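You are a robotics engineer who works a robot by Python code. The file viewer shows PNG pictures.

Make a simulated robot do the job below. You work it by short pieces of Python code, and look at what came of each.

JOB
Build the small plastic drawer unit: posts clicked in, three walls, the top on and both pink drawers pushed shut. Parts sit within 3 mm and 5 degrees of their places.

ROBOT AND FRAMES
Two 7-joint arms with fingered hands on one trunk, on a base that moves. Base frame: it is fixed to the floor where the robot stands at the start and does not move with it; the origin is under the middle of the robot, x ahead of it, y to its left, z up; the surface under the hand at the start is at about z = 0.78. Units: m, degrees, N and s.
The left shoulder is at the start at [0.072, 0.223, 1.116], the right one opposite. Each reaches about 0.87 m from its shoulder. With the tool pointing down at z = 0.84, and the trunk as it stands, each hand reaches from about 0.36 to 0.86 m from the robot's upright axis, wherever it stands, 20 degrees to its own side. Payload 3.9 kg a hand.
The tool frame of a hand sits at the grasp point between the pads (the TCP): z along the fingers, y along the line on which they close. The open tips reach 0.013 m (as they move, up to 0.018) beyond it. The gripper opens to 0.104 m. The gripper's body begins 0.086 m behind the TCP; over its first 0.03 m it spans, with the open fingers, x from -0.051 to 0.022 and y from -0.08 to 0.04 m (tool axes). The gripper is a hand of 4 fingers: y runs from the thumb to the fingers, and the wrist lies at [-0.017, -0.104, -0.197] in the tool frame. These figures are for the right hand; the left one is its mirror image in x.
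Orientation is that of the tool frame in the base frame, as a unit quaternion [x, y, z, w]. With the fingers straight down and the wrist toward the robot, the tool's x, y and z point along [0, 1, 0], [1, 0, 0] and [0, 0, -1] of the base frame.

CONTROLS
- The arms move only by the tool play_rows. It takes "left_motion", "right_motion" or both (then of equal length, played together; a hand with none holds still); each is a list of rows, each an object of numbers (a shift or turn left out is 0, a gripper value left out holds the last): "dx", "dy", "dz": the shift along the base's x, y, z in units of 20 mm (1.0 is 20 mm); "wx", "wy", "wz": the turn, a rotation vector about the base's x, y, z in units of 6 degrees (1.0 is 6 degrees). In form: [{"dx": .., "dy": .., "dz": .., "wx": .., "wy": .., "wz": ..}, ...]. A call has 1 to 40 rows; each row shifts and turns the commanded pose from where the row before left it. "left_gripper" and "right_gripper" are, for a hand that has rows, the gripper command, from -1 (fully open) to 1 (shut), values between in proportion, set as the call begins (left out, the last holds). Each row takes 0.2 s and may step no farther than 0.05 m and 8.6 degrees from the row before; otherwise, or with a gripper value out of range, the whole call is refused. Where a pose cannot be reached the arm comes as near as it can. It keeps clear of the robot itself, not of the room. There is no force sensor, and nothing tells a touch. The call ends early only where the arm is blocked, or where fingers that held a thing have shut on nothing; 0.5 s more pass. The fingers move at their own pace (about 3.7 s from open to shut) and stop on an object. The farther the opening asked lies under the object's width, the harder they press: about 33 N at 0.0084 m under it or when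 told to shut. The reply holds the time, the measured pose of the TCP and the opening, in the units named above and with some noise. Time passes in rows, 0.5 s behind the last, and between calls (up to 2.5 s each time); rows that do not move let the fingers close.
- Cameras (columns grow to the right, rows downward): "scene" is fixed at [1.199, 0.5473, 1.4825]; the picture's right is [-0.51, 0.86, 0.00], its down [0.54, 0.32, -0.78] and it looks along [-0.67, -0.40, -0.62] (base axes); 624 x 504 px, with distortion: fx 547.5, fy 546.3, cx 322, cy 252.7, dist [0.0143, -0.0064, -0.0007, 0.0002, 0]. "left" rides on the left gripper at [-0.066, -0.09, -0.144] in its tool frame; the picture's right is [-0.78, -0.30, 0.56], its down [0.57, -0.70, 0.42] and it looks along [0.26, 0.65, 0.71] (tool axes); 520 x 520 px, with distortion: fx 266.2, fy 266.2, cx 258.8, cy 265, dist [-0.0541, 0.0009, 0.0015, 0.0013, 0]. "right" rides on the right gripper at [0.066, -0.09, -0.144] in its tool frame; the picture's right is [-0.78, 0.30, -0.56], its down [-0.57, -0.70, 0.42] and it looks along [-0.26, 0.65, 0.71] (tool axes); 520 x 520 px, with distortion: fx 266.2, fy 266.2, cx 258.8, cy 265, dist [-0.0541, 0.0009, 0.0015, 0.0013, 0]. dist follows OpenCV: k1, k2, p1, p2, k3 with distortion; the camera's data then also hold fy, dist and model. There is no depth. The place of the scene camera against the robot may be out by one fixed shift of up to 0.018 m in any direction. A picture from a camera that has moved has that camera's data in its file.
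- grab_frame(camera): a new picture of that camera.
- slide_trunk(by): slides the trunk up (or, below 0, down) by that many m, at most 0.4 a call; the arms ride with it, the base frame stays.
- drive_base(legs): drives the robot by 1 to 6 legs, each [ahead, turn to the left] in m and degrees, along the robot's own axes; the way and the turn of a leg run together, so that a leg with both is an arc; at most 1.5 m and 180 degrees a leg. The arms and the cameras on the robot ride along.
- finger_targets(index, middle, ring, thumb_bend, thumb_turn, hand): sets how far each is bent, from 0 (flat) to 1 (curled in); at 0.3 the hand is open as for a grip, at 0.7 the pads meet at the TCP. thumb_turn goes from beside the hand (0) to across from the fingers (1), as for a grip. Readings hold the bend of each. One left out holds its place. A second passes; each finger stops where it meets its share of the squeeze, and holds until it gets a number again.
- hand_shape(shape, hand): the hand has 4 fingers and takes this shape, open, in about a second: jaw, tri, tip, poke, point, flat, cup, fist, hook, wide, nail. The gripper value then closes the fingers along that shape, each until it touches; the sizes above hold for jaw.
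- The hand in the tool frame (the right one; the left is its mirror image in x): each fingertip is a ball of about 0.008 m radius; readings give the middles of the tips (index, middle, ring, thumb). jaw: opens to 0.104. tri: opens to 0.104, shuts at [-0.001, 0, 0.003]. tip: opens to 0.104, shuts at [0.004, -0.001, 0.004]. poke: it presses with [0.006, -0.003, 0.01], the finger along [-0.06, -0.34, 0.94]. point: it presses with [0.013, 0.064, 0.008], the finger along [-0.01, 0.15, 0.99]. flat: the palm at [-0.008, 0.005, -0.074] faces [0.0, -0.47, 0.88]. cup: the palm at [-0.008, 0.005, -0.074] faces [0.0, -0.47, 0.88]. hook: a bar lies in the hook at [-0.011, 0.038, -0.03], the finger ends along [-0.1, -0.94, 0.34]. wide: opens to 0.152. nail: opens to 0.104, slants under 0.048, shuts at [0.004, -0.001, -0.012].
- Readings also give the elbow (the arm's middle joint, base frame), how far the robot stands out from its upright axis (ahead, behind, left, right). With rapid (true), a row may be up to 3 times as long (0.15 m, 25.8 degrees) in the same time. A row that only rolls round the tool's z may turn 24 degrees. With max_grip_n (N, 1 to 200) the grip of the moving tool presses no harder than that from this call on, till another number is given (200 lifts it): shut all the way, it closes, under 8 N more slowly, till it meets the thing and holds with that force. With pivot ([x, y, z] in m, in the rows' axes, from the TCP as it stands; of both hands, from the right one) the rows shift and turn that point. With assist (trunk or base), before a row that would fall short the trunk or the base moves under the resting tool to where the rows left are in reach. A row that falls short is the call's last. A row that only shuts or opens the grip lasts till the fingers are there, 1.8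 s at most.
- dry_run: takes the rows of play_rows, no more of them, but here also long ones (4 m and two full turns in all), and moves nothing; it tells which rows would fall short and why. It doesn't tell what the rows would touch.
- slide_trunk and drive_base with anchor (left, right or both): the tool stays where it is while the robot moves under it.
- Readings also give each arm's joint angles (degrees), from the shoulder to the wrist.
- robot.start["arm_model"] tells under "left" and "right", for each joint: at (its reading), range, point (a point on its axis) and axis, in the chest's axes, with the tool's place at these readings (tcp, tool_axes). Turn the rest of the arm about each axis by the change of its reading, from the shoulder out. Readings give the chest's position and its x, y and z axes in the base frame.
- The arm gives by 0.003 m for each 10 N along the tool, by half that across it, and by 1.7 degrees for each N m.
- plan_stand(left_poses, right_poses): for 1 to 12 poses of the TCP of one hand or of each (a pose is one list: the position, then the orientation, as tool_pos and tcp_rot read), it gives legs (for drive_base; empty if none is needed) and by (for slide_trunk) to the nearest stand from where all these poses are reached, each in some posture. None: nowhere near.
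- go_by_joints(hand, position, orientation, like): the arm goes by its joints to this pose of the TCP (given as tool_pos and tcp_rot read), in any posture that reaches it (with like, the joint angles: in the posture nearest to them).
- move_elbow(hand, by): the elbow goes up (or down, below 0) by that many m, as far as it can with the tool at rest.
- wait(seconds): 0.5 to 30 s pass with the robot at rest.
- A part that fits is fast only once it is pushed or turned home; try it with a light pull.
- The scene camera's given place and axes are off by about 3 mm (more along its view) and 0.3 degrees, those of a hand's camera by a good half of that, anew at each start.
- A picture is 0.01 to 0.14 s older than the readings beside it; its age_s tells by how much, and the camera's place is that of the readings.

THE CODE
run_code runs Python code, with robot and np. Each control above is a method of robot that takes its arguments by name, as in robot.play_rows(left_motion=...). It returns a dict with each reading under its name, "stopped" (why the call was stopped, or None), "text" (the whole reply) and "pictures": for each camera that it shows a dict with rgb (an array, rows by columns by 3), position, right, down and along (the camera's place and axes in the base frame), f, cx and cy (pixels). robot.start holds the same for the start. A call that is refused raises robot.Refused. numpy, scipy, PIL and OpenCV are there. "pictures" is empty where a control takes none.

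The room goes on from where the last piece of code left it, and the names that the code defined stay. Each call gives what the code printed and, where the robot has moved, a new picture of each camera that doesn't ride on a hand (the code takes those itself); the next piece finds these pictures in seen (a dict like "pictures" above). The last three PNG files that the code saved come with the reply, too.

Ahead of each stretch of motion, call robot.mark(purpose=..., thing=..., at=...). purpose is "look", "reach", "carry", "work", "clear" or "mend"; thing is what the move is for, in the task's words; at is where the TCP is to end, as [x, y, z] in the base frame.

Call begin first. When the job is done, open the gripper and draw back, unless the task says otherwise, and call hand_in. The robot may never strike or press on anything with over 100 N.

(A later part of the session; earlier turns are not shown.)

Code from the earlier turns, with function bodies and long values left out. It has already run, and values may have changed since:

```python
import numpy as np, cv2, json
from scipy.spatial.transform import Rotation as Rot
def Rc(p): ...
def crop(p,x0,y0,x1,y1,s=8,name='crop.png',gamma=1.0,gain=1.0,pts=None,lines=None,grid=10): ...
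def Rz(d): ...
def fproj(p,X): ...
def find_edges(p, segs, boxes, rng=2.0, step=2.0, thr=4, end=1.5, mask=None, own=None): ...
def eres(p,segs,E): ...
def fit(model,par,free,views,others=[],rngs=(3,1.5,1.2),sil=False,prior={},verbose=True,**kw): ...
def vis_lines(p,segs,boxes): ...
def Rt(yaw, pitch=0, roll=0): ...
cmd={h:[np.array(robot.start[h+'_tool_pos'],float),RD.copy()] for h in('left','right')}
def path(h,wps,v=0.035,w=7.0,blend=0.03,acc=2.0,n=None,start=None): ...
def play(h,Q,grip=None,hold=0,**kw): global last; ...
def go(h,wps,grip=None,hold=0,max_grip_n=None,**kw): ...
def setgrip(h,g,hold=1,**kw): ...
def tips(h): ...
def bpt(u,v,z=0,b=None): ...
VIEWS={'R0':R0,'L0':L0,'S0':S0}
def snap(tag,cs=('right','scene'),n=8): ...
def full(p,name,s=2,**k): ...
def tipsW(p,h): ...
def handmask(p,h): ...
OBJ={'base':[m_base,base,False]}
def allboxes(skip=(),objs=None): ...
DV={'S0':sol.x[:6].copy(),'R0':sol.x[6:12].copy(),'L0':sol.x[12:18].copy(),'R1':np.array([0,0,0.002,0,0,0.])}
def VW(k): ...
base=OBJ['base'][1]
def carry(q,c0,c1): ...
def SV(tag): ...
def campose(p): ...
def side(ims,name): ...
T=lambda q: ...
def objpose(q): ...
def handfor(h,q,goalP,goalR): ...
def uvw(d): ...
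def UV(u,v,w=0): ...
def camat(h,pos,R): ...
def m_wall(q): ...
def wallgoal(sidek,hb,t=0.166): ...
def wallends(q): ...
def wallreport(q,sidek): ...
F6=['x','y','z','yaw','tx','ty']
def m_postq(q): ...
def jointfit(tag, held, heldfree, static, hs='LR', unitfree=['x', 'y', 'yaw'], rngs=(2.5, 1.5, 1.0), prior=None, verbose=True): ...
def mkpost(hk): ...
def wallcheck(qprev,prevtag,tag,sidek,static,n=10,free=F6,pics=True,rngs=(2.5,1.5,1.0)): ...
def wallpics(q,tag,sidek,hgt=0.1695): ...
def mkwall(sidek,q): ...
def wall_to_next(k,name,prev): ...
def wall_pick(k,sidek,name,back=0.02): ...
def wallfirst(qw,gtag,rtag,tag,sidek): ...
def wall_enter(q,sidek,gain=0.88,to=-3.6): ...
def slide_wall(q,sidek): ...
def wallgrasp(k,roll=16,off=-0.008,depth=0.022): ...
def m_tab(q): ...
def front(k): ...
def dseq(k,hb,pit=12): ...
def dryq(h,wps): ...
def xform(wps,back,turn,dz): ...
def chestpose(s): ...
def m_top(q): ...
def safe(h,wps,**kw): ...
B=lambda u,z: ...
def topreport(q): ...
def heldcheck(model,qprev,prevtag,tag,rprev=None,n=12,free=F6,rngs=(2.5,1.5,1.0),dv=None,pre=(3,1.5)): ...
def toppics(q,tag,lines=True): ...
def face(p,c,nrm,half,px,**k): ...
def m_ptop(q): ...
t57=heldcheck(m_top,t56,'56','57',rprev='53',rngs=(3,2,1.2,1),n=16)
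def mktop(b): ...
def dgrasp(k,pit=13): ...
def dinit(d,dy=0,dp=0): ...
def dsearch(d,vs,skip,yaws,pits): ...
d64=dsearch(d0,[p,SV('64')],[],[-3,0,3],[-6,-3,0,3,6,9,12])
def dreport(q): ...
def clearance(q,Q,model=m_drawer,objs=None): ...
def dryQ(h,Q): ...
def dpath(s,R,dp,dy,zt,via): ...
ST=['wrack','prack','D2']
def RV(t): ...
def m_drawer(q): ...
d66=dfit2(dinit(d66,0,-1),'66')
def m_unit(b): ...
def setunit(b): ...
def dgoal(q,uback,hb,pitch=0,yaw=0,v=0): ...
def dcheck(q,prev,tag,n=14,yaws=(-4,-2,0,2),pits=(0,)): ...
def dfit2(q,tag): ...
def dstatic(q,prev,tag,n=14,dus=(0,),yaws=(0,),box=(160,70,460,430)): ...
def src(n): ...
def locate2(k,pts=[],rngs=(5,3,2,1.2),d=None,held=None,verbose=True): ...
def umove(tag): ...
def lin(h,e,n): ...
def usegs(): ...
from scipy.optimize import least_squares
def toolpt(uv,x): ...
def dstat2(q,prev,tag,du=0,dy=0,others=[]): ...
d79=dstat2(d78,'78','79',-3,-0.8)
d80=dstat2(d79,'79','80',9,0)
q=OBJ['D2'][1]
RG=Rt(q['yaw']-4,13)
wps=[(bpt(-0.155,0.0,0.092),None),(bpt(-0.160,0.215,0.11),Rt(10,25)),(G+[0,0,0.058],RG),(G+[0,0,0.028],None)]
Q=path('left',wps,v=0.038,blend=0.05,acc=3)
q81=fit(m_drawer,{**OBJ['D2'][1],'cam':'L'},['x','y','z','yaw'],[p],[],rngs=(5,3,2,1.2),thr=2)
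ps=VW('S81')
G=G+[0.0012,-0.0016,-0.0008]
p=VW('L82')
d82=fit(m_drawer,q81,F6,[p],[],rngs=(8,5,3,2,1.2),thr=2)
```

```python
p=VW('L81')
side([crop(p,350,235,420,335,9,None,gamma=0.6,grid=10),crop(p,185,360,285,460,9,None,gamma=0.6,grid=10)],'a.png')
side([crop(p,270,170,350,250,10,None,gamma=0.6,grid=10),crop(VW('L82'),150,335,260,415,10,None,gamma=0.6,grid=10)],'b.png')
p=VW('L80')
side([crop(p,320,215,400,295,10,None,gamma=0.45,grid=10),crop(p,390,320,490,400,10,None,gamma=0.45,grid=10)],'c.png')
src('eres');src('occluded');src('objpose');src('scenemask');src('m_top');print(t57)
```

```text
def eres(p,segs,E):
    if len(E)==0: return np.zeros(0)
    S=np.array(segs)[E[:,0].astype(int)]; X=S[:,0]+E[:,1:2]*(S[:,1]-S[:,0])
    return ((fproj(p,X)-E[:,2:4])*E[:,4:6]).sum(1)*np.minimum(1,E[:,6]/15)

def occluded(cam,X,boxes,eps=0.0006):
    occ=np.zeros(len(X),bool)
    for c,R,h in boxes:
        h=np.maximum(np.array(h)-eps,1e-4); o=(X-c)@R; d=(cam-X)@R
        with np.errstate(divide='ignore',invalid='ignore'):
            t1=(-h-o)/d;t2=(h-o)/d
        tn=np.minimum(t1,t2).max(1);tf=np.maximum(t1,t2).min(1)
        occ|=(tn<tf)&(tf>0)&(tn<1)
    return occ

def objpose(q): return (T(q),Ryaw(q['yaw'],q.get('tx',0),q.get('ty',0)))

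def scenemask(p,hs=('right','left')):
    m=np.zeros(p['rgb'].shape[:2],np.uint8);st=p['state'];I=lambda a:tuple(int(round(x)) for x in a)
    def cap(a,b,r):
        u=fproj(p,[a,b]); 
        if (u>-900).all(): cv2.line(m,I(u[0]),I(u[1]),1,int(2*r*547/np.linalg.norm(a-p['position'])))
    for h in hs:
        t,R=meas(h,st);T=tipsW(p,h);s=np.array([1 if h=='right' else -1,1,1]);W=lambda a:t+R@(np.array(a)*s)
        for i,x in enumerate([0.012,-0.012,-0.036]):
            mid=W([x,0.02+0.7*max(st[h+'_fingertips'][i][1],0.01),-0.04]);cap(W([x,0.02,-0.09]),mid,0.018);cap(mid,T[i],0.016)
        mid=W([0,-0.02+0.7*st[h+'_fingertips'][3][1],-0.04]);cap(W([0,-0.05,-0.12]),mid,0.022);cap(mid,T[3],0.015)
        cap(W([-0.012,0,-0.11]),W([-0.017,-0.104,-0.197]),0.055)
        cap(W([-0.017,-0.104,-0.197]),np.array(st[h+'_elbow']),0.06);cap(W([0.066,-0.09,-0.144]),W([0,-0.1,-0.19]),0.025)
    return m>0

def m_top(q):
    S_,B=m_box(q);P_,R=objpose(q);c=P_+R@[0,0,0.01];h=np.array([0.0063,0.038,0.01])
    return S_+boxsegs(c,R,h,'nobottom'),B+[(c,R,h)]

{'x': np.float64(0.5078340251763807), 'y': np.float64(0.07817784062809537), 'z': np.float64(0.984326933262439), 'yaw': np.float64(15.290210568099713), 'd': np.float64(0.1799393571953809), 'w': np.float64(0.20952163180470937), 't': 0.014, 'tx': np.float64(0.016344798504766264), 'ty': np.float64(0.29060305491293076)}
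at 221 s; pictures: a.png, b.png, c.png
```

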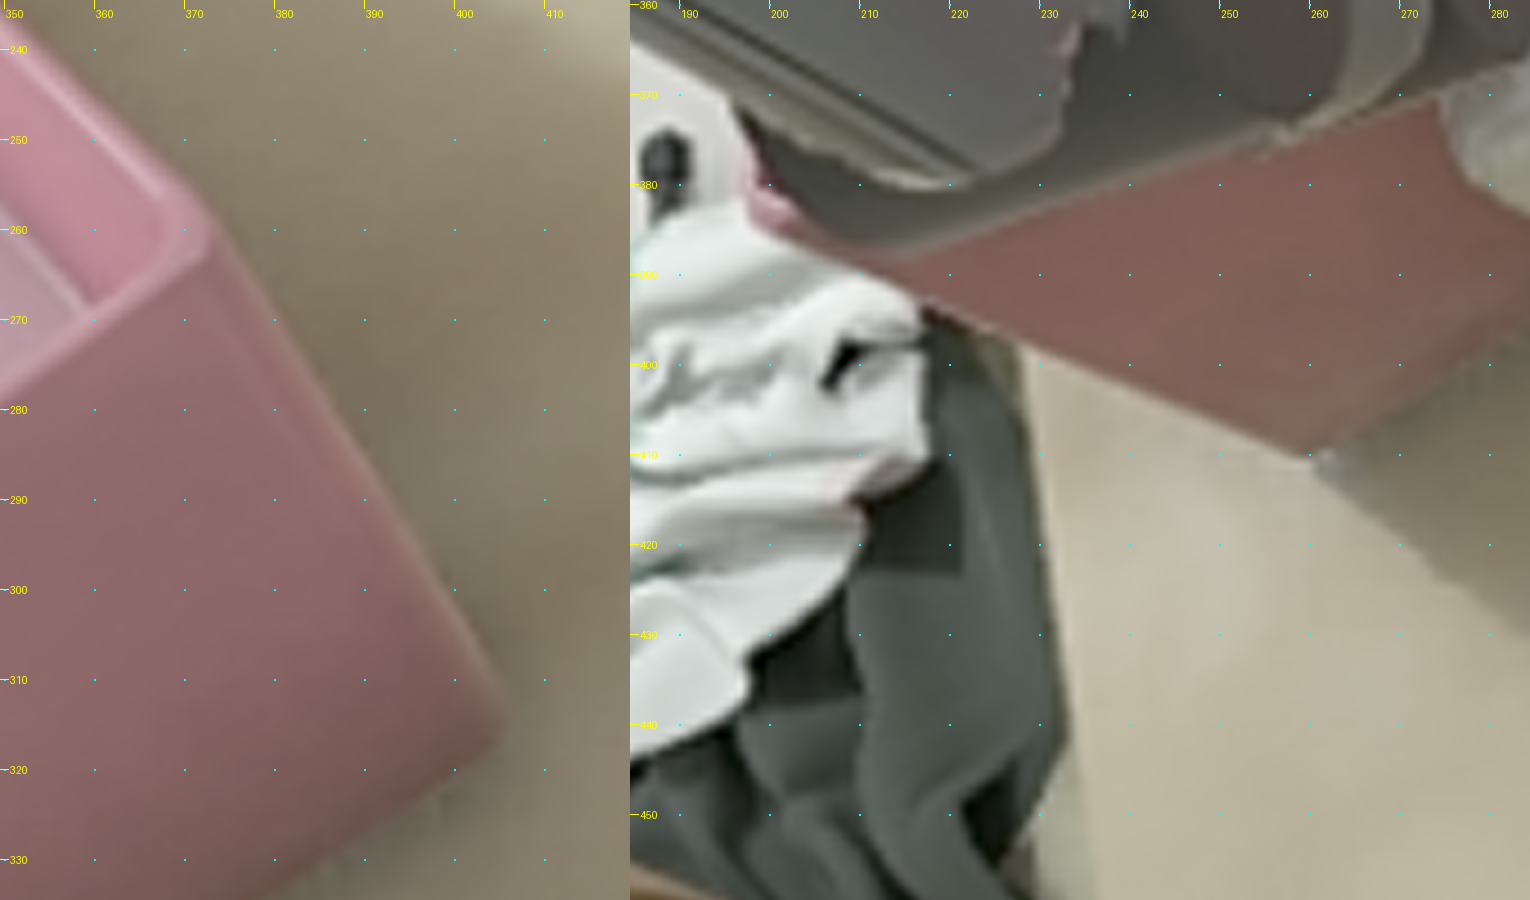

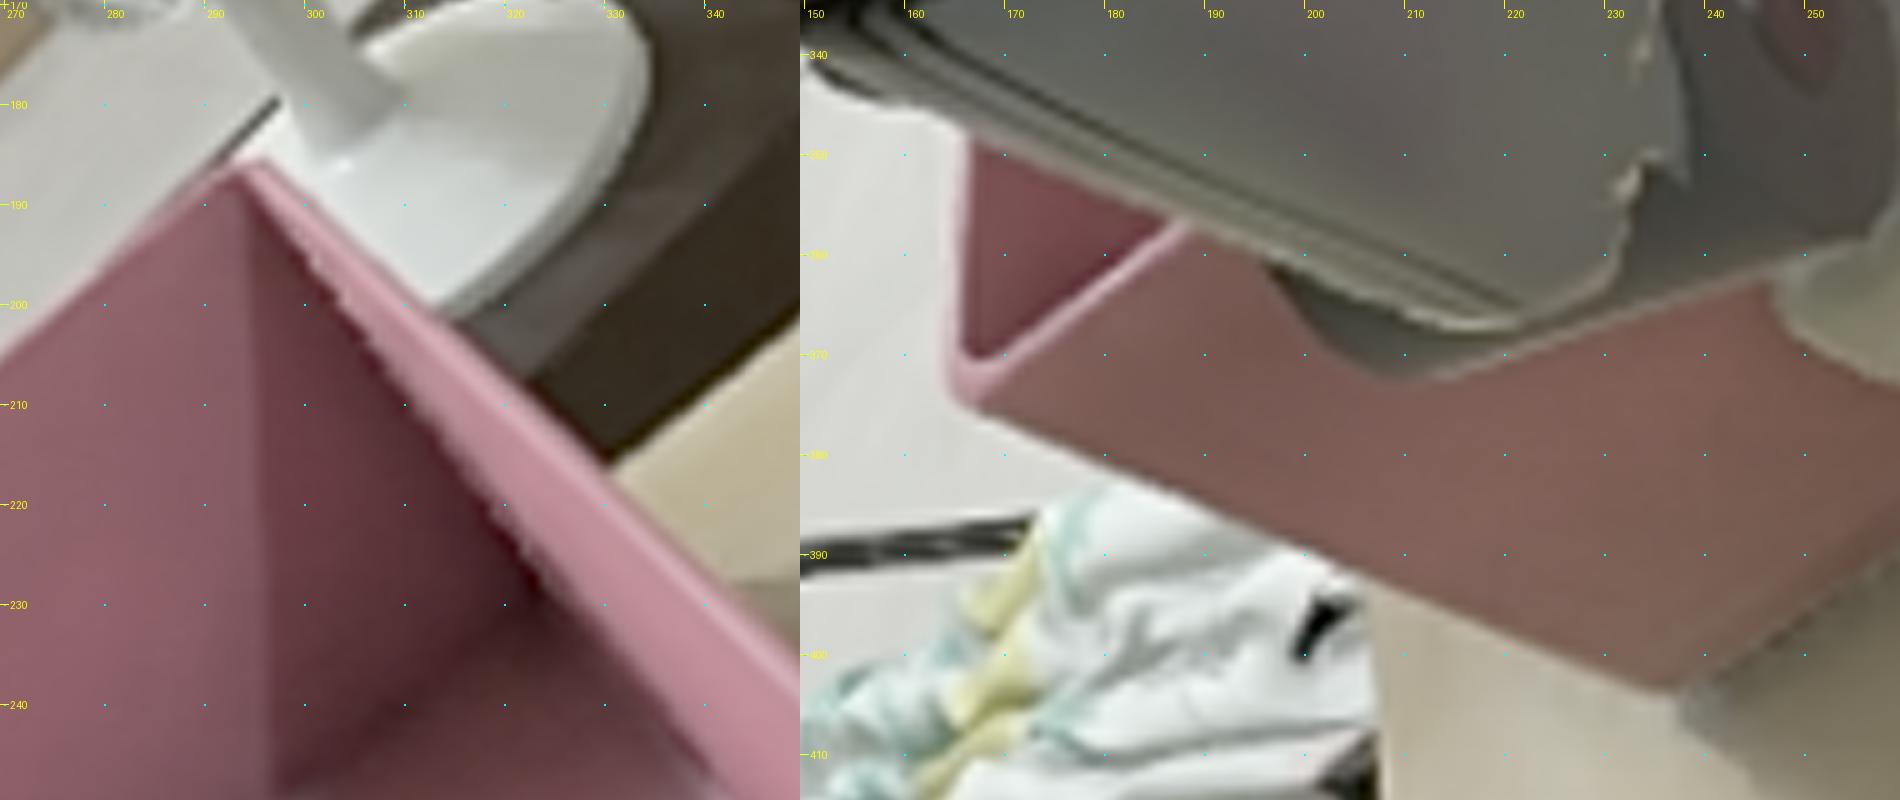

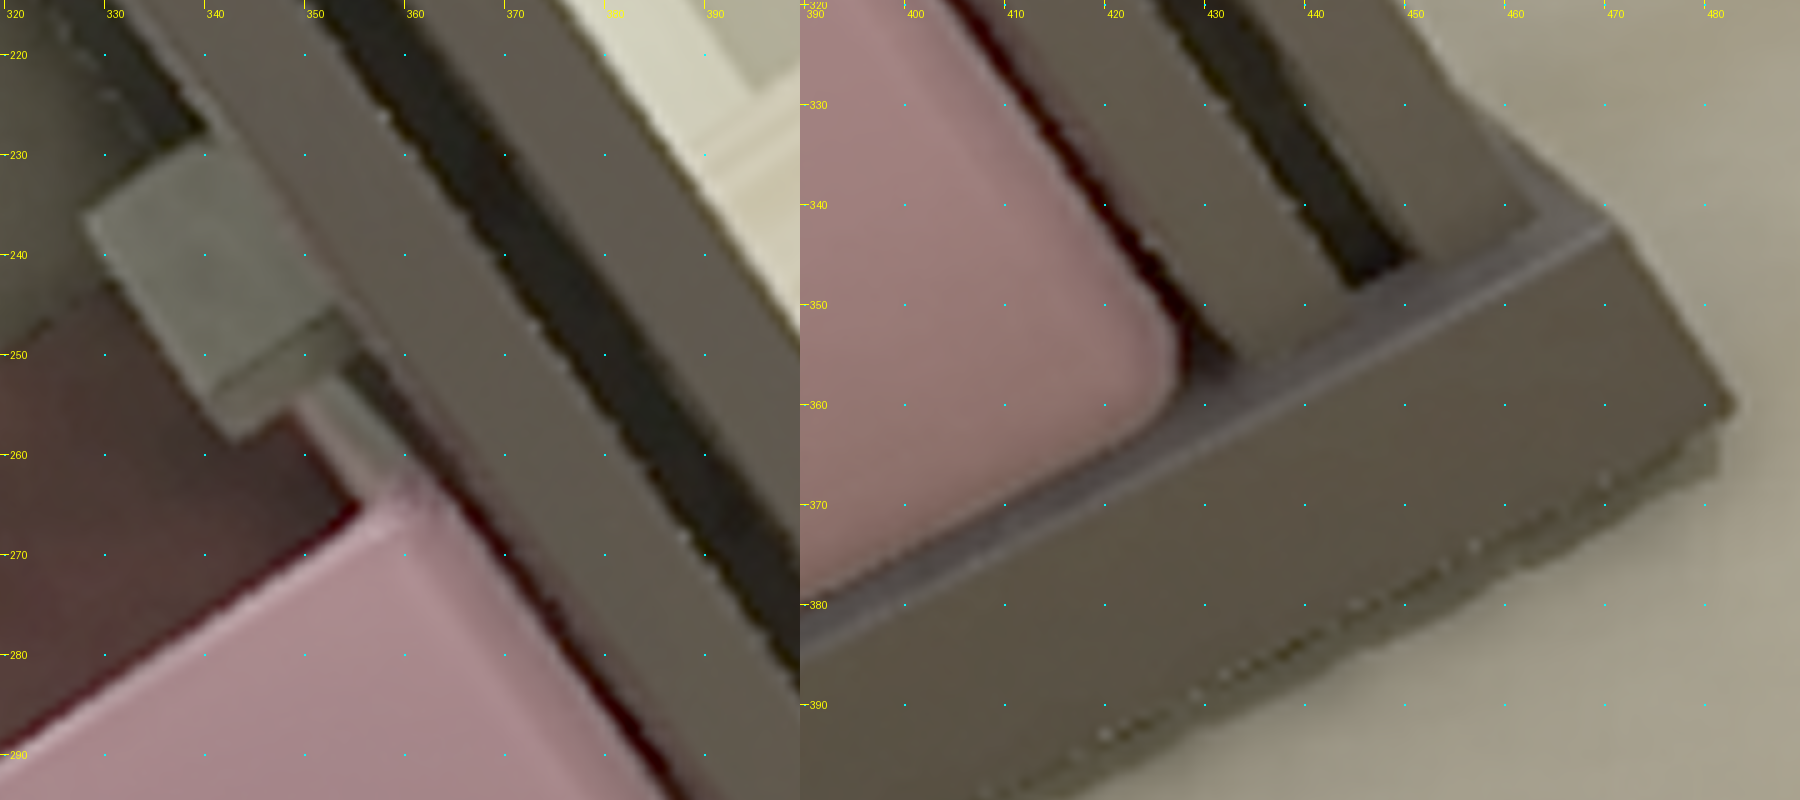

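```python
def m_dr(q):
    P_,R=objpose(q);d,w,t=q['d']/2,q['w']/2,q['t'];e=q.get('we',0.0025);W=lambda a:P_+R@np.array(a,float)
    cp=R.T@(q['cp']-P_);S_=[];rc=q.get('rc',0.004);k=0.006
    def cyl(a,b,r,n1,n2,tol=0.02):
        a,b,n1,n2=[np.array(x,float) for x in(a,b,n1,n2)];dr=(b-a)/np.linalg.norm(b-a);v=cp-a;v-=dr*(v@dr);L=np.linalg.norm(v);v/=L
        n=np.cross(dr,v);n*=np.sign(n@(n1+n2));n=n+v*r/L
        S_.append([W(a+r*n),W(b+r*n)]);ok.append(n@n1>-tol and n@n2>-tol)
    ok=[];X,Y,Zz=np.eye(3)
    for sx in(-1,1):
        for sy in(-1,1): cyl([sx*(d-rc),sy*(w-rc),-0.004],[sx*(d-rc),sy*(w-rc),-t+k],rc,sx*X,sy*Y)
    rr=0.0007
    for s in(-1,1):
        cyl([s*(d-rc),-w+k,-t+rc],[s*(d-rc),w-k,-t+rc],rc,s*X,-Zz);cyl([-d+k,s*(w-rc),-t+rc],[d-k,s*(w-rc),-t+rc],rc,s*Y,-Zz)
        cyl([s*(d-rr),-w+k,-rr],[s*(d-rr),w-k,-rr],rr,s*X,Zz);cyl([-d+k,s*(w-rr),-rr],[d-k,s*(w-rr),-rr],rr,s*Y,Zz)
    if q.get('inner',1): cyl([-d+e-rr,-w+k,-rr],[-d+e-rr,w-k,-rr],rr,X,Zz)
    hl,hz,ht,hw=q['hl'],q['hz'],q['ht'],q['hw']/2;rt=0.002
    if q.get('tab',1):
        cyl([-d-hl+rt,-hw+.004,-hz-ht+rt],[-d-hl+rt,hw-.004,-hz-ht+rt],rt,-X,-Zz)
        cyl([-d-hl+rt,hw-rt,-hz-ht+.003],[-d-hl+rt,hw-rt,-hz-.003],rt,-X,Y)
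        cyl([-d-.003,-hw+rt,-hz-ht+rt],[-d-hl+.003,-hw+rt,-hz-ht+rt],rt,-Y,-Zz)
    B=[(W([s*(d-e/2-.0005),0,-t/2+.001]),R,np.array([e/2,w-.002,t/2-.001])) for s in(-1,1)]+[(W([0,s*(w-e/2-.0005),-t/2+.001]),R,np.array([d-.002,e/2,t/2-.001])) for s in(-1,1)]+[(W([0,0,-t+0.0025]),R,np.array([d-.003,w-.003,0.0015]))]
    B+=[(W([-d-hl/2,0,-hz-ht/2]),R,np.array([hl/2,hw,ht/2])-.0005)]
    sel=q.get('sel') or [i for i,o in enumerate(ok) if o];m_dr.sel=sel
    return [S_[i] for i in sel],B
def forview(q,p):
    q={**q,'cp':p['position'],'sel':None};m_dr(q);q['sel']=m_dr.sel;return q
TZ=base['z']-base['t']
dims=dict(d=0.1611,w=0.159,t=0.079,hl=0.0163,hz=0.0266,ht=0.0115,hw=0.048,we=0.0025,rc=0.004)
bs={'79':dict(base,x=0.5152,y=0.0855,yaw=10.48),'80':dict(base)}
VS=[(VW('L81'),q81,F6,None),(VW('L82'),d82,F6,None),(VW('L64'),d64,F6,None),(VW('L66'),d66,F6,None),(VW('L80'),d80,['x','y','yaw'],base['z']),(VW('L79'),d79,['x','y','yaw'],base['z']),(SV('80'),{**OBJ['D2'][1],'inner':0},['x','y','yaw'],TZ)]
ub=m_unit(base)[1]
qs_=[{**q,**dims,**({'tx':0,'ty':0,'z':z+dims['t']} if z else {})} for p,q,fr,z in VS]
fd=['d','w','t','hl','hz','hw','we','rc']
for rng in (4,2.5,1.5,1.2):
    qs_=[forview(q,v[0]) for q,v in zip(qs_,VS)]
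    Es=[find_edges(v[0],m_dr(q)[0],m_dr(q)[1]+(ub if v[3]==base['z'] else []),rng=rng,mask=v[0].get('mask'),thr=2) for q,v in zip(qs_,VS)]
    def unp(x):
        dd=dict(zip(fd,x));i=len(fd);out=[]
        for q,v in zip(qs_,VS):
            qq={**q,**dd,**dict(zip(v[2],x[i:]))};i+=len(v[2])
            if v[3]: qq['z']=v[3]+dd['t']
            out.append(qq)
        return out
    def f(x): return np.concatenate([eres(v[0],m_dr(q)[0],E)/0.3 for q,v,E in zip(unp(x),VS,Es)]+[(x[:len(fd)]-[dims[k] for k in fd])/0.001])
    so=least_squares(f,[qs_[0][k] for k in fd]+[q[k] for q,v in zip(qs_,VS) for k in v[2]],loss='cauchy',x_scale='jac');qs_=unp(so.x)
    print(rng,{k:round(qs_[0][k]*1e3,1) for k in fd},[len(E) for E in Es],round(np.median(abs(so.fun))*.3,2))
for q in qs_: print([round(float(q[k]),4) for k in F6])
dreport(qs_[4]);dreport(qs_[5])
side([crop(VS[i][0],150,150,450,450,3,None,gamma=0.6,grid=0,lines=vis_lines(VS[i][0],*m_dr(qs_[i]))) for i in (1,4)],'a.png')
crop(VS[6][0],330,330,500,504,6,'b.png',grid=0,lines=vis_lines(VS[6][0],*m_dr(qs_[6])))
```

```text
4 {'d': np.float64(158.1), 'w': np.float64(158.8), 't': np.float64(78.1), 'hl': np.float64(15.2), 'hz': np.float64(26.7), 'hw': np.float64(46.8), 'we': np.float64(2.8), 'rc': np.float64(2.6)} [282, 237, 287, 291, 284, 140, 224] 0.13
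2.5 {'d': np.float64(157.4), 'w': np.float64(159.0), 't': np.float64(78.0), 'hl': np.float64(15.0), 'hz': np.float64(26.7), 'hw': np.float64(47.8), 'we': np.float64(3.0), 'rc': np.float64(2.6)} [281, 249, 287, 291, 277, 142, 218] 0.13
1.5 {'d': np.float64(157.4), 'w': np.float64(159.2), 't': np.float64(78.1), 'hl': np.float64(14.9), 'hz': np.float64(26.7), 'hw': np.float64(47.7), 'we': np.float64(3.1), 'rc': np.float64(3.1)} [274, 254, 287, 289, 277, 143, 216] 0.12
1.2 {'d': np.float64(157.4), 'w': np.float64(159.3), 't': np.float64(78.1), 'hl': np.float64(15.0), 'hz': np.float64(26.7), 'hw': np.float64(47.6), 'we': np.float64(3.1), 'rc': np.float64(3.2)} [275, 244, 286, 273, 275, 141, 200] 0.11
[0.7356, 0.432, 0.8591, 13.0299, -0.3198, -0.7122]
[0.736, 0.4338, 0.8588, 13.7319, 1.1633, -0.5905]
[0.5371, 0.3839, 0.8836, 10.4037, -1.2269, 7.2618]
[0.3378, 0.0328, 0.8813, 15.2964, 0.198, -0.5503]
[0.5083, 0.0843, 0.8771, 10.3074, 0.0, 0.0]
[0.4987, 0.0813, 0.8771, 10.1558, 0.0, 0.0]
[0.741, 0.4342, 0.8616, 13.1172, 0.0, 0.0]
back bottom mid [71.89 -0.09  0.  ] front bottom mid [-85.48   0.44   0.  ] roll,pitch(nose down),yaw [ 0.    0.   -0.19]
back bottom mid [61.82 -1.55  0.  ] front bottom mid [-95.55  -0.6    0.  ] roll,pitch(nose down),yaw [ 0.    0.   -0.34]
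at 221 s; pictures: a.png, b.png
```

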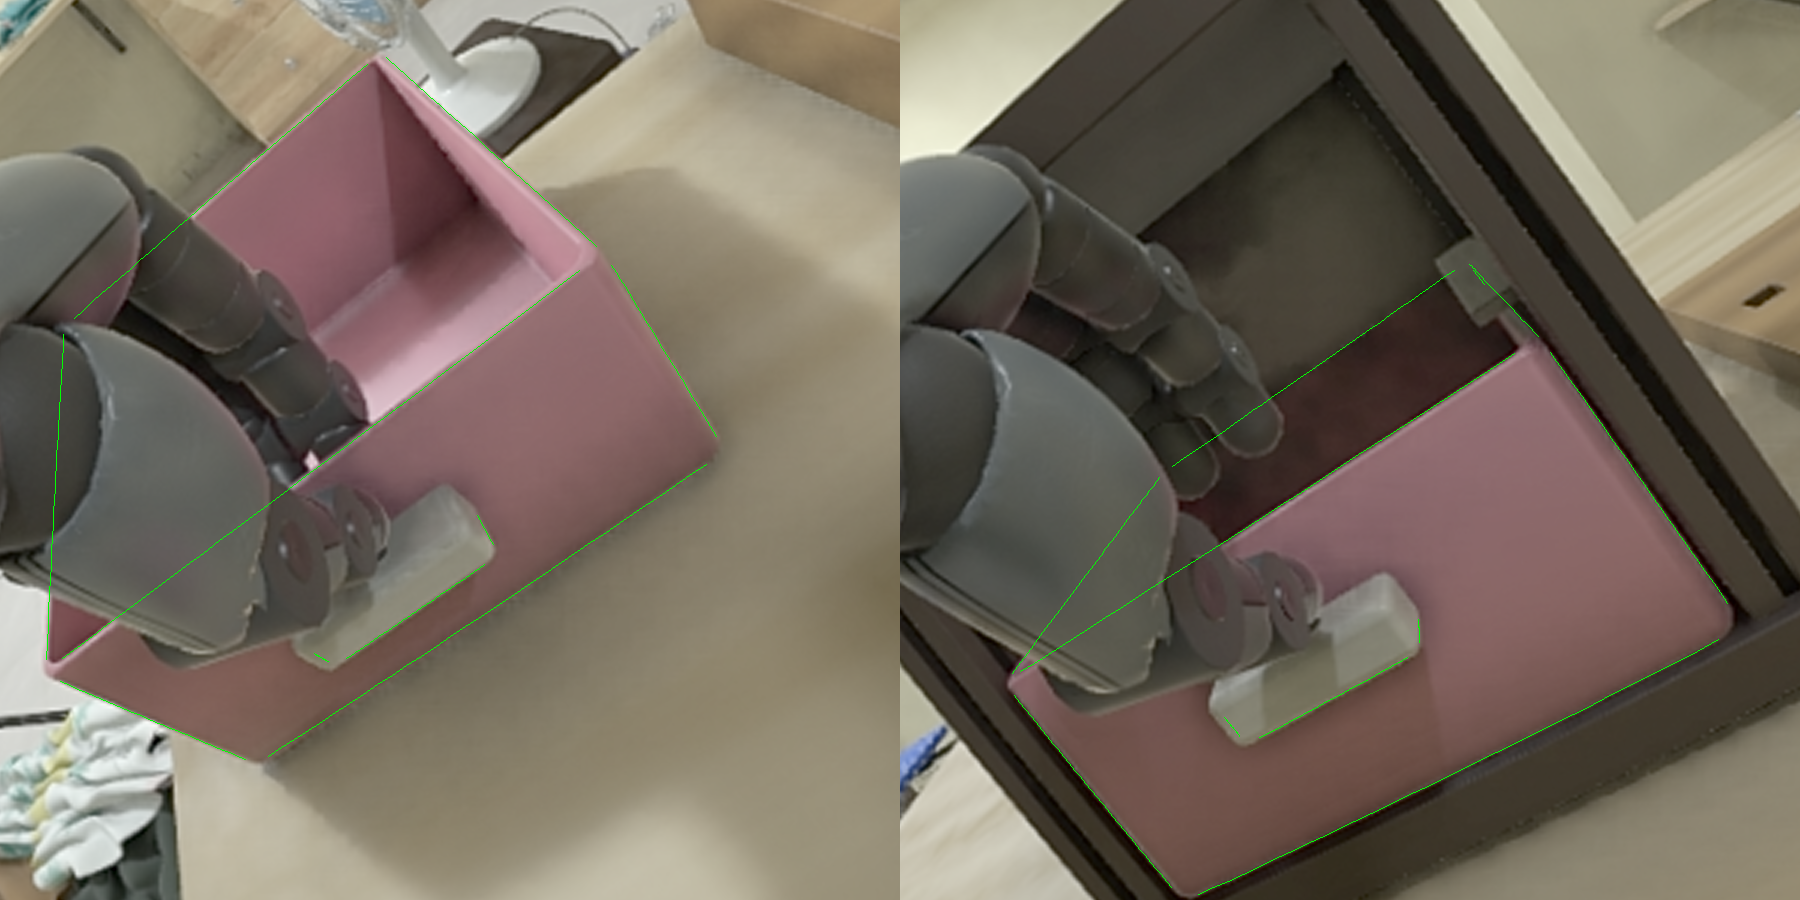

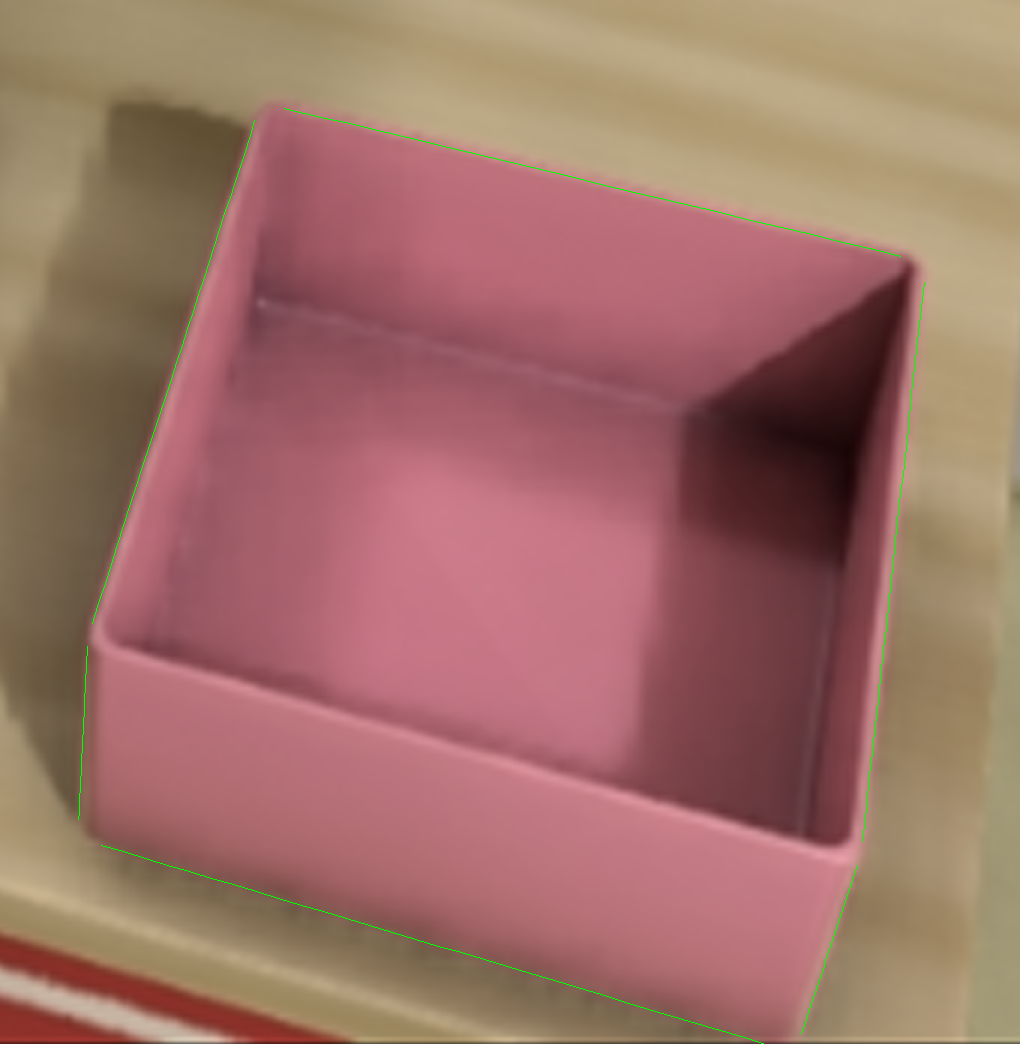

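```python
from scipy.ndimage import map_coordinates
import matplotlib; 
```

```text
Traceback (most recent call last):
  File "code117", line 2, in <module>
    import matplotlib;
    ^^^^^^^^^^^^^^^^^
ModuleNotFoundError: No module named 'matplotlib'
at 221 s; pictures: none, as the robot has not moved
```

```python
ps=dict(VW('S80'));ps['rgb']=np.mean([VIEWS['S'+t]['rgb'].astype(float) for t in('77','78','79','80')],0)
q=OBJ['D2'][1];R=Rz(q['yaw']);C=T(q)
for nm,n,t in(('back',R[:,0],R[:,1]),('front',-R[:,0],R[:,1]),('left',R[:,1],R[:,0]),('right',-R[:,1],R[:,0])):
    s=np.arange(73,86.1,1.0);o=[]
    for a in s:
        uv=fproj(ps,[C+n*a/1e3+t*b for b in np.linspace(-0.05,0.05,60)])
        o.append([map_coordinates(ps['rgb'][...,k],[uv[:,1],uv[:,0]],order=3).mean() for k in range(3)])
    o=np.array(o);print(nm);print(' s ',s.astype(int));print(' R ',o[:,0].round().astype(int));print(' G ',o[:,1].round().astype(int));print(' B-G',(o[:,2]-o[:,1]).round().astype(int))
```

```text
back
 s  [73 74 75 76 77 78 79 80 81 82 83 84 85 86]
 R  [167 162 157 153 152 161 187 209 208 200 196 195 194 193]
 G  [ 97  93  90  86  85  93 117 137 135 126 122 122 121 120]
 B-G [12 11 11 10 10  9  9  9  9  9  9  9 10 10]
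front
 s  [73 74 75 76 77 78 79 80 81 82 83 84 85 86]
 R  [189 189 190 194 198 198 197 195 194 191 189 188 187 187]
 G  [113 113 116 123 133 142 150 158 163 166 167 168 168 168]
 B-G [ 11  10   9   6   1  -5 -13 -20 -26 -30 -33 -34 -35 -35]
left
 s  [73 74 75 76 77 78 79 80 81 82 83 84 85 86]
 R  [ 92 100 110 118 123 139 172 194 187 173 165 162 161 161]
 G  [ 45  50  56  61  63  76 109 134 136 134 137 139 140 140]
 B-G [  4   4   5   5   6   7   6   1  -8 -19 -28 -32 -34 -34]
right
 s  [73 74 75 76 77 78 79 80 81 82 83 84 85 86]
 R  [182 184 185 190 194 177 142 117 110 108 108 108 109 110]
 G  [106 107 110 118 127 121  99  86  87  90  91  92  92  93]
 B-G [ 12  11  11   9   6   1  -7 -14 -19 -22 -23 -23 -24 -24]
at 221 s; pictures: none, as the robot has not moved
```

```python
DM=dict(d=0.160,w=0.1596,t=0.0783,hl=0.015,hz=0.0267,ht=0.0115,hw=0.0476,we=0.003,rc=0.0032)
def drfit(q,p,free=F6,others=[],rngs=(4,2.5,1.5,1.2),**kw):
    for r in rngs: q=fit(m_dr,forview(q,p),free,[p],others,rngs=(r,),thr=2,verbose=(r==rngs[-1]),**kw)
    return q
d82=drfit({**qs_[1],**DM},VW('L82'));d81=drfit({**qs_[0],**DM},VW('L81'))
D1=drfit({**qs_[4],**DM},VW('L80'),others=ub);dreport(D1)
for t in('64','65','66'):
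    a=drfit({**globals()['d'+t],**DM},VW('L'+t))
dq={**d82,'x':0.7390,'y':0.4345,'z':0.860,'tx':0,'ty':0,'yaw':13.6,'cam':'L'}
OBJ.pop('D2',None);ST[:]=['wrack','prack']
c,R0=cmd['left']
s,R=handfor('left',dq,*dgoal(dq,-0.112,0.087,0,5,0))
Rp=lambda R,a:R@Rot.from_euler('x',-a,degrees=True).as_matrix()
print(np.round(Rp(Rt(0,13),7)-Rt(0,20),5).max())
R=Rp(R,9);print(s,uvw(s-bpt(0,0,0)))
for dp in (0,-4):
  for via in (0.06,0.1):
    for zt in (1.105,):
        Rh=Rp(R,dp)
        w=[(c+[-0.002,0,0.025],Rp(R0,5)),(c+[-0.06,-0.02,0.15],None),([c[0]-0.17,c[1]-0.07,zt],Rh),([s[0]+via,s[1]+0.04,zt],None),([s[0],s[1],zt],None),([s[0],s[1],zt-0.06],None),(s,R)]
        Q=path('left',w,v=0.028,blend=0.04,acc=4);print(dp,via,len(Q),dryQ('left',Q));print(clearance(dinit(dq,0,9),Q))
```

```text
x=0.7373(0.0001) y=0.4343(0.0001) z=0.8587(0.0001) yaw=13.7305(0.0637) tx=1.0728(0.0943) ty=-0.6642(0.0572) [245] med 0.14
x=0.7374(0.0001) y=0.4324(0.0001) z=0.8581(0.0001) yaw=12.9738(0.0585) tx=-0.4035(0.1265) ty=-0.3178(0.0395) [274] med 0.13
x=0.5099(0.0001) y=0.0848(0.0001) z=0.8771(0.0001) yaw=10.3419(0.0728) tx=-0.0056(0.0376) ty=-0.0936(0.0779) [274] med 0.06
back bottom mid [74.92  0.1  -0.04] front bottom mid [-85.08   0.54  -0.29] roll,pitch(nose down),yaw [-0.02 -0.09 -0.16]
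x=0.5390(0.0001) y=0.3843(0.0000) z=0.8826(0.0001) yaw=10.4103(0.0506) tx=-1.2354(0.0653) ty=7.5002(0.0324) [282] med 0.12
x=0.3259(0.0001) y=0.0293(0.0000) z=0.8806(0.0001) yaw=16.9117(0.0519) tx=0.1520(0.0583) ty=0.9086(0.0306) [282] med 0.11
x=0.3394(0.0001) y=0.0332(0.0000) z=0.8809(0.0001) yaw=15.2556(0.0569) tx=0.2138(0.0604) ty=-0.2873(0.0347) [275] med 0.1
0.0
[0.2509 0.0179 0.9525] [-272.02  -18.28  153.53]
0 0.06 37 ok
[ 95.  95.  95.  95.  95.  99. 109. 122. 115. 104.  95.  89.  87.  88.  84.  75.  63.  57.  56.  54.  42.  36.  36.  36.  35.  39.  52.  54.  53.  42.  21.
  15.  15.  15.  15.  15.  16.]
0 0.1 38 ok
[ 95.  95.  95.  95.  95.  99. 108. 121. 115. 105.  95.  90.  87.  88.  84.  75.  63.  56.  56.  50.  39.  36.  36.  36.  36.  35.  37.  51.  54.  52.  41.
  20.  15.  15.  15.  15.  15.  16.]
-4 0.06 37 ok
[ 95.  95.  95.  95.  95.  99. 109. 122. 115. 104.  94.  89.  87.  87.  84.  75.  62.  51.  45.  44.  37.  28.  26.  24.  24.  32.  43.  43.  42.  33.  20.
  18.  16.  15.  15.  15.  16.]
-4 0.1 38 ok
[ 95.  95.  95.  95.  95.  99. 108. 121. 115. 105.  95.  90.  87.  87.  84.  75.  62.  51.  46.  45.  34.  29.  28.  26.  25.  24.  29.  43.  43.  42.  32.
  20.  18.  16.  15.  15.  15.  16.]
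at 221 s; pictures: scene
```

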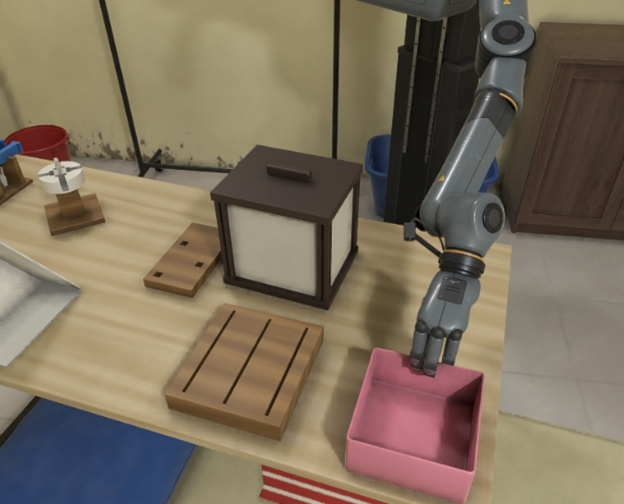

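```python
s,R=handfor('left',dq,*dgoal(dq,-0.114,0.087,0,4,0));R=Rp(R,9)
robot.mark(purpose='carry',thing='upper pink drawer',at=[float(x) for x in bpt(-0.128,0,0.155)])
go('left',[(c+[-0.002,0,0.022],Rp(R0,5)),(c+[-0.018,-0.005,0.055],Rp(R0,7))],v=0.012,blend=0.012,acc=3);tips('left')
snap('83',n=8,cs=('left','scene'))
DV['L83']=DV['L61'].copy();VIEWS['L83']['mask']=handmask(VIEWS['L83'],'left');p=VW('L83')
def drsearch(d,p,yaws,pits,others=[]):
    best=None
    for dy in yaws:
        for dp in pits:
            qq=forview(dinit(d,dy,dp),p);sg,bx=m_dr(qq);sc=np.minimum(find_edges(p,sg,bx+others,rng=2.5,step=4,mask=p['mask'])[:,6],12).sum()
            if best is None or sc>best[0]:best=(sc,qq)
    return drfit(best[1],p,others=others,rngs=(5,3,2,1.2))
d83=drsearch(carry(d82,campose(VW('L82')),campose(p)),p,(-3,-1.5,0,1.5),(3,5,7,9,11))
qs=drfit({**d83,'inner':0,'tab':0},SV('83'),rngs=(6,4,2,1.2))
full(p,'a.png',gamma=0.7,grid=0,lines=vis_lines(p,*m_dr(d83)))
```

```text
t=224.1 left pos [0.6434 0.4068 0.9046] err mm [0.1 0.5 1.4] rot err [-0.09  0.05 -0.27] open 0.0025 stopped None
tips [[-0.0078, 0.0087, 0.0025], [0.0107, 0.0068, 0.0038], [0.0305, -0.0038, -0.0649], [0.0006, -0.0046, 0.0001]] bend [0.7, 0.7, 1.0, 0.69, 1.0] joints [26.8, 59.3, -40.7, 58.6, 16.3, -21.0, 66.4] elbow [0.1409, 0.4043, 1.1487]
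x=0.7192(0.0001) y=0.4315(0.0001) z=0.9147(0.0001) yaw=15.3138(0.0785) tx=-0.1529(0.0607) ty=0.4254(0.0371) [288] med 0.17
x=0.7173(0.0002) y=0.4300(0.0001) z=0.9086(0.0004) yaw=15.5714(0.0754) tx=-1.0252(0.1932) ty=2.3853(0.2821) [197] med 0.1
at 224 s; pictures: scene, a.png
```

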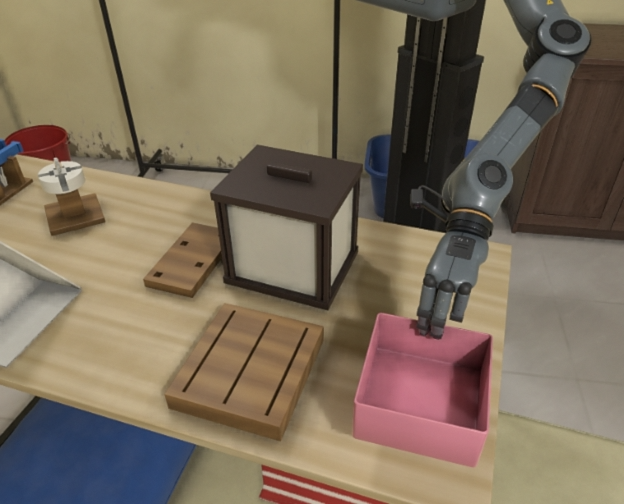

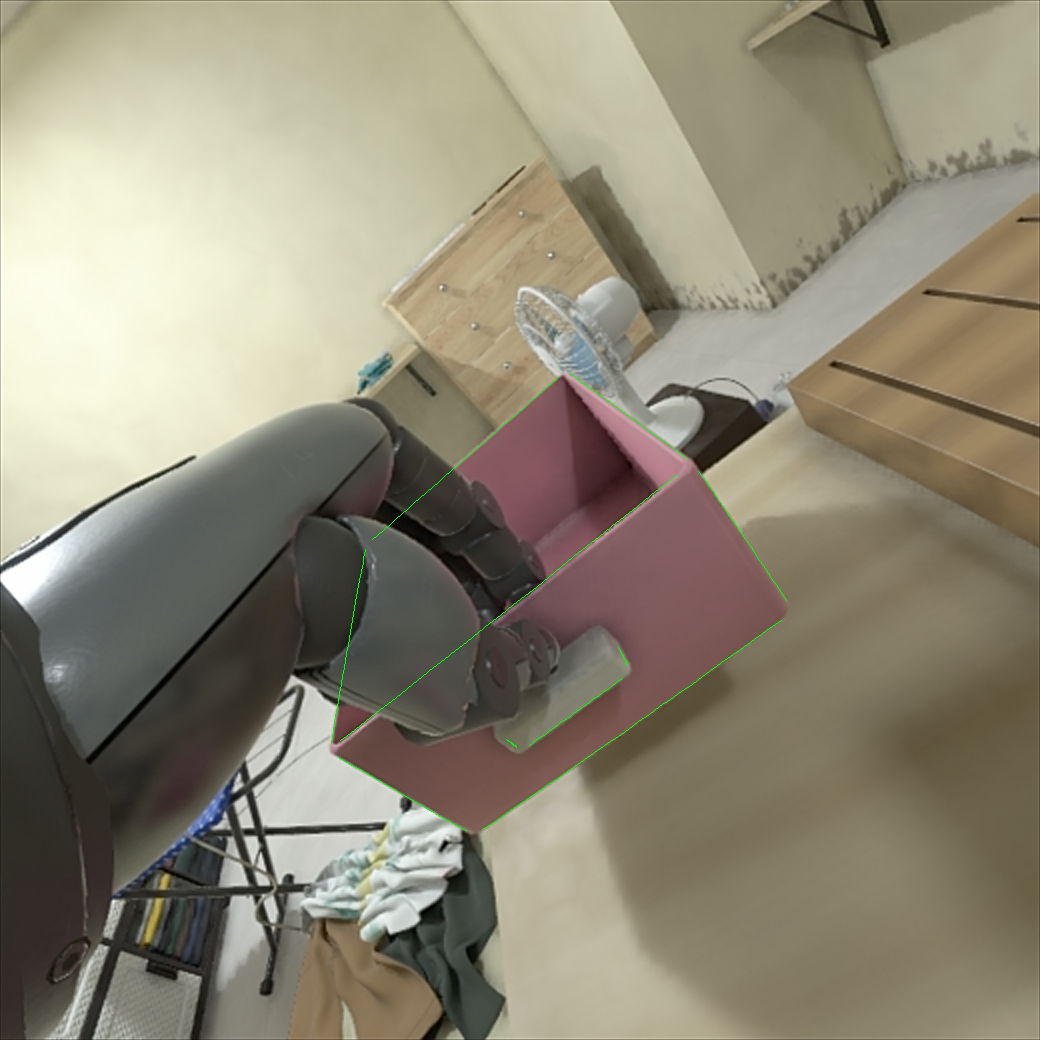

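```python
c,R0=cmd['left']
dq={**d83,'x':d83['x']+0.002,'y':d83['y']+0.001,'z':d83['z']-0.001,'cam':'L'}
dq=dinit(dq,0.7,1.8)
s,R=handfor('left',dq,*dgoal(dq,-0.114,0.086,0,5,0.002))
print(s,uvw(s-bpt(0,0,0)));zt=1.105
w=[(c+[-0.045,-0.015,0.095],None),([c[0]-0.155,c[1]-0.065,zt],R),([s[0]+0.07,s[1]+0.04,zt],None),([s[0],s[1],zt],None),([s[0],s[1],zt-0.06],None),(s,R)]
Q=path('left',w,v=0.028,blend=0.04,acc=4);ok=dryQ('left',Q);cl=clearance(dq,Q);print(len(Q),ok,cl)
assert ok=='ok' and cl.min()>14
play('left',Q);tips('left')
OBJ['D1']=[m_drawer,{**D1,'cam':'L','e':0.003},True]
def drcheck(q,prev,tag,held=True,yaws=(-3,-1.5,0,1.5,3),pits=(0,),du=0,d0=None,box=(130,40,480,440)):
    snap(tag,n=14,cs=('left','scene','right'));umove(tag)
    DV['R'+tag]=np.r_[VW('R80')['position']-VIEWS['R'+tag]['position'],Rot.from_matrix(Rc(VW('R80')).T@Rc(VIEWS['R'+tag])).as_rotvec()]
    DV['L'+tag]=(DV['L'+prev] if d0 is None else d0).copy()
    g=lambda:carry(q,campose(VW('L'+prev)),campose(VW('L'+tag))) if held else carry(q,(np.zeros(3),np.eye(3)),(UV(du,0,0),np.eye(3)))
    p=locate2('L'+tag,[],d=DV['L'+tag],held=[g()],rngs=(4,3,2,1.2))
    d=drsearch(g(),p,yaws,pits,allboxes());dreport(d);corners(d)
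    crop(p,*box,3,'a.png',gamma=0.5,grid=0,lines=vis_lines(p,usegs()+list(m_dr(d)[0]),m_dr(d)[1]+allboxes()))
    return d
def corners(q):
    P_,R=objpose(q);f=lambda a:np.round(uvw(P_+R@a-bpt(0,0,0)),1)
    print(' back bottom L',f([q['d']/2,q['w']/2,-q['t']]),'R',f([q['d']/2,-q['w']/2,-q['t']]),' front L',f([-q['d']/2,q['w']/2,-q['t']]),'R',f([-q['d']/2,-q['w']/2,-q['t']]))
d84=drcheck(d83,'83','84',pits=(0,2,4),d0=np.array([0.002,0.001,-0.002,0,0,0.003]))
pr=VW('R84');qq=forview(d84,pr);crop(pr,70,80,250,260,6,'b.png',gamma=0.6,grid=0,lines=vis_lines(pr,usegs()+list(m_dr(qq)[0]),m_dr(qq)[1]+allboxes()))
```

```text
[0.2477 0.0188 0.9521] [-275.03  -16.75  153.15]
35 ok [ 97.  97.  99. 105. 115. 126. 116. 105.  96.  90.  89.  88.  83.  73.  61.  55.  54.  51.  39.  34.  34.  34.  34.  37.  51.  54.  52.  41.  21.  17.  17.
  17.  17.  17.  18.]
t=232.7 left pos [0.2471 0.019  0.9518] err mm [-0.6  0.2 -0.3] rot err [ 0.05  0.39 -0.06] open 0.0024 stopped None
tips [[-0.0066, 0.0079, 0.0035], [0.0107, 0.0068, 0.0038], [0.0305, -0.0038, -0.0649], [0.0006, -0.0046, 0.0001]] bend [0.7, 0.7, 1.0, 0.69, 1.0] joints [-13.5, 18.1, -53.8, 125.4, -56.4, -85.3, 71.1] elbow [-0.0836, 0.2967, 0.9987]
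unit 0.5152 0.0854 10.47 moved [ 0.11 -0.    0.  ]
L84 corr [ 6.42  2.41 -3.99 -0.04  0.01  0.12] prior [ 1.9  1.3 -2.4] [0, 101, 0, 28, 0, 3, 0, 0, 0, 0, 59] med 0.09 []
x=0.3276(0.0001) y=0.0417(0.0001) z=0.9651(0.0001) yaw=13.8017(0.0511) tx=0.8585(0.0569) ty=-2.4399(0.0314) [277] med 0.09
back bottom mid [-109.13   -3.72   91.48] front bottom mid [-268.7  -13.    84.3] roll,pitch(nose down),yaw [ 0.33 -2.57  3.33]
 back bottom L [-113.8   75.9   91.8] R [-104.5  -83.4   91.1]  front L [-273.3   66.7   84.6] R [-264.   -92.7   84. ]
at 233 s; pictures: scene, a.png, b.png
```

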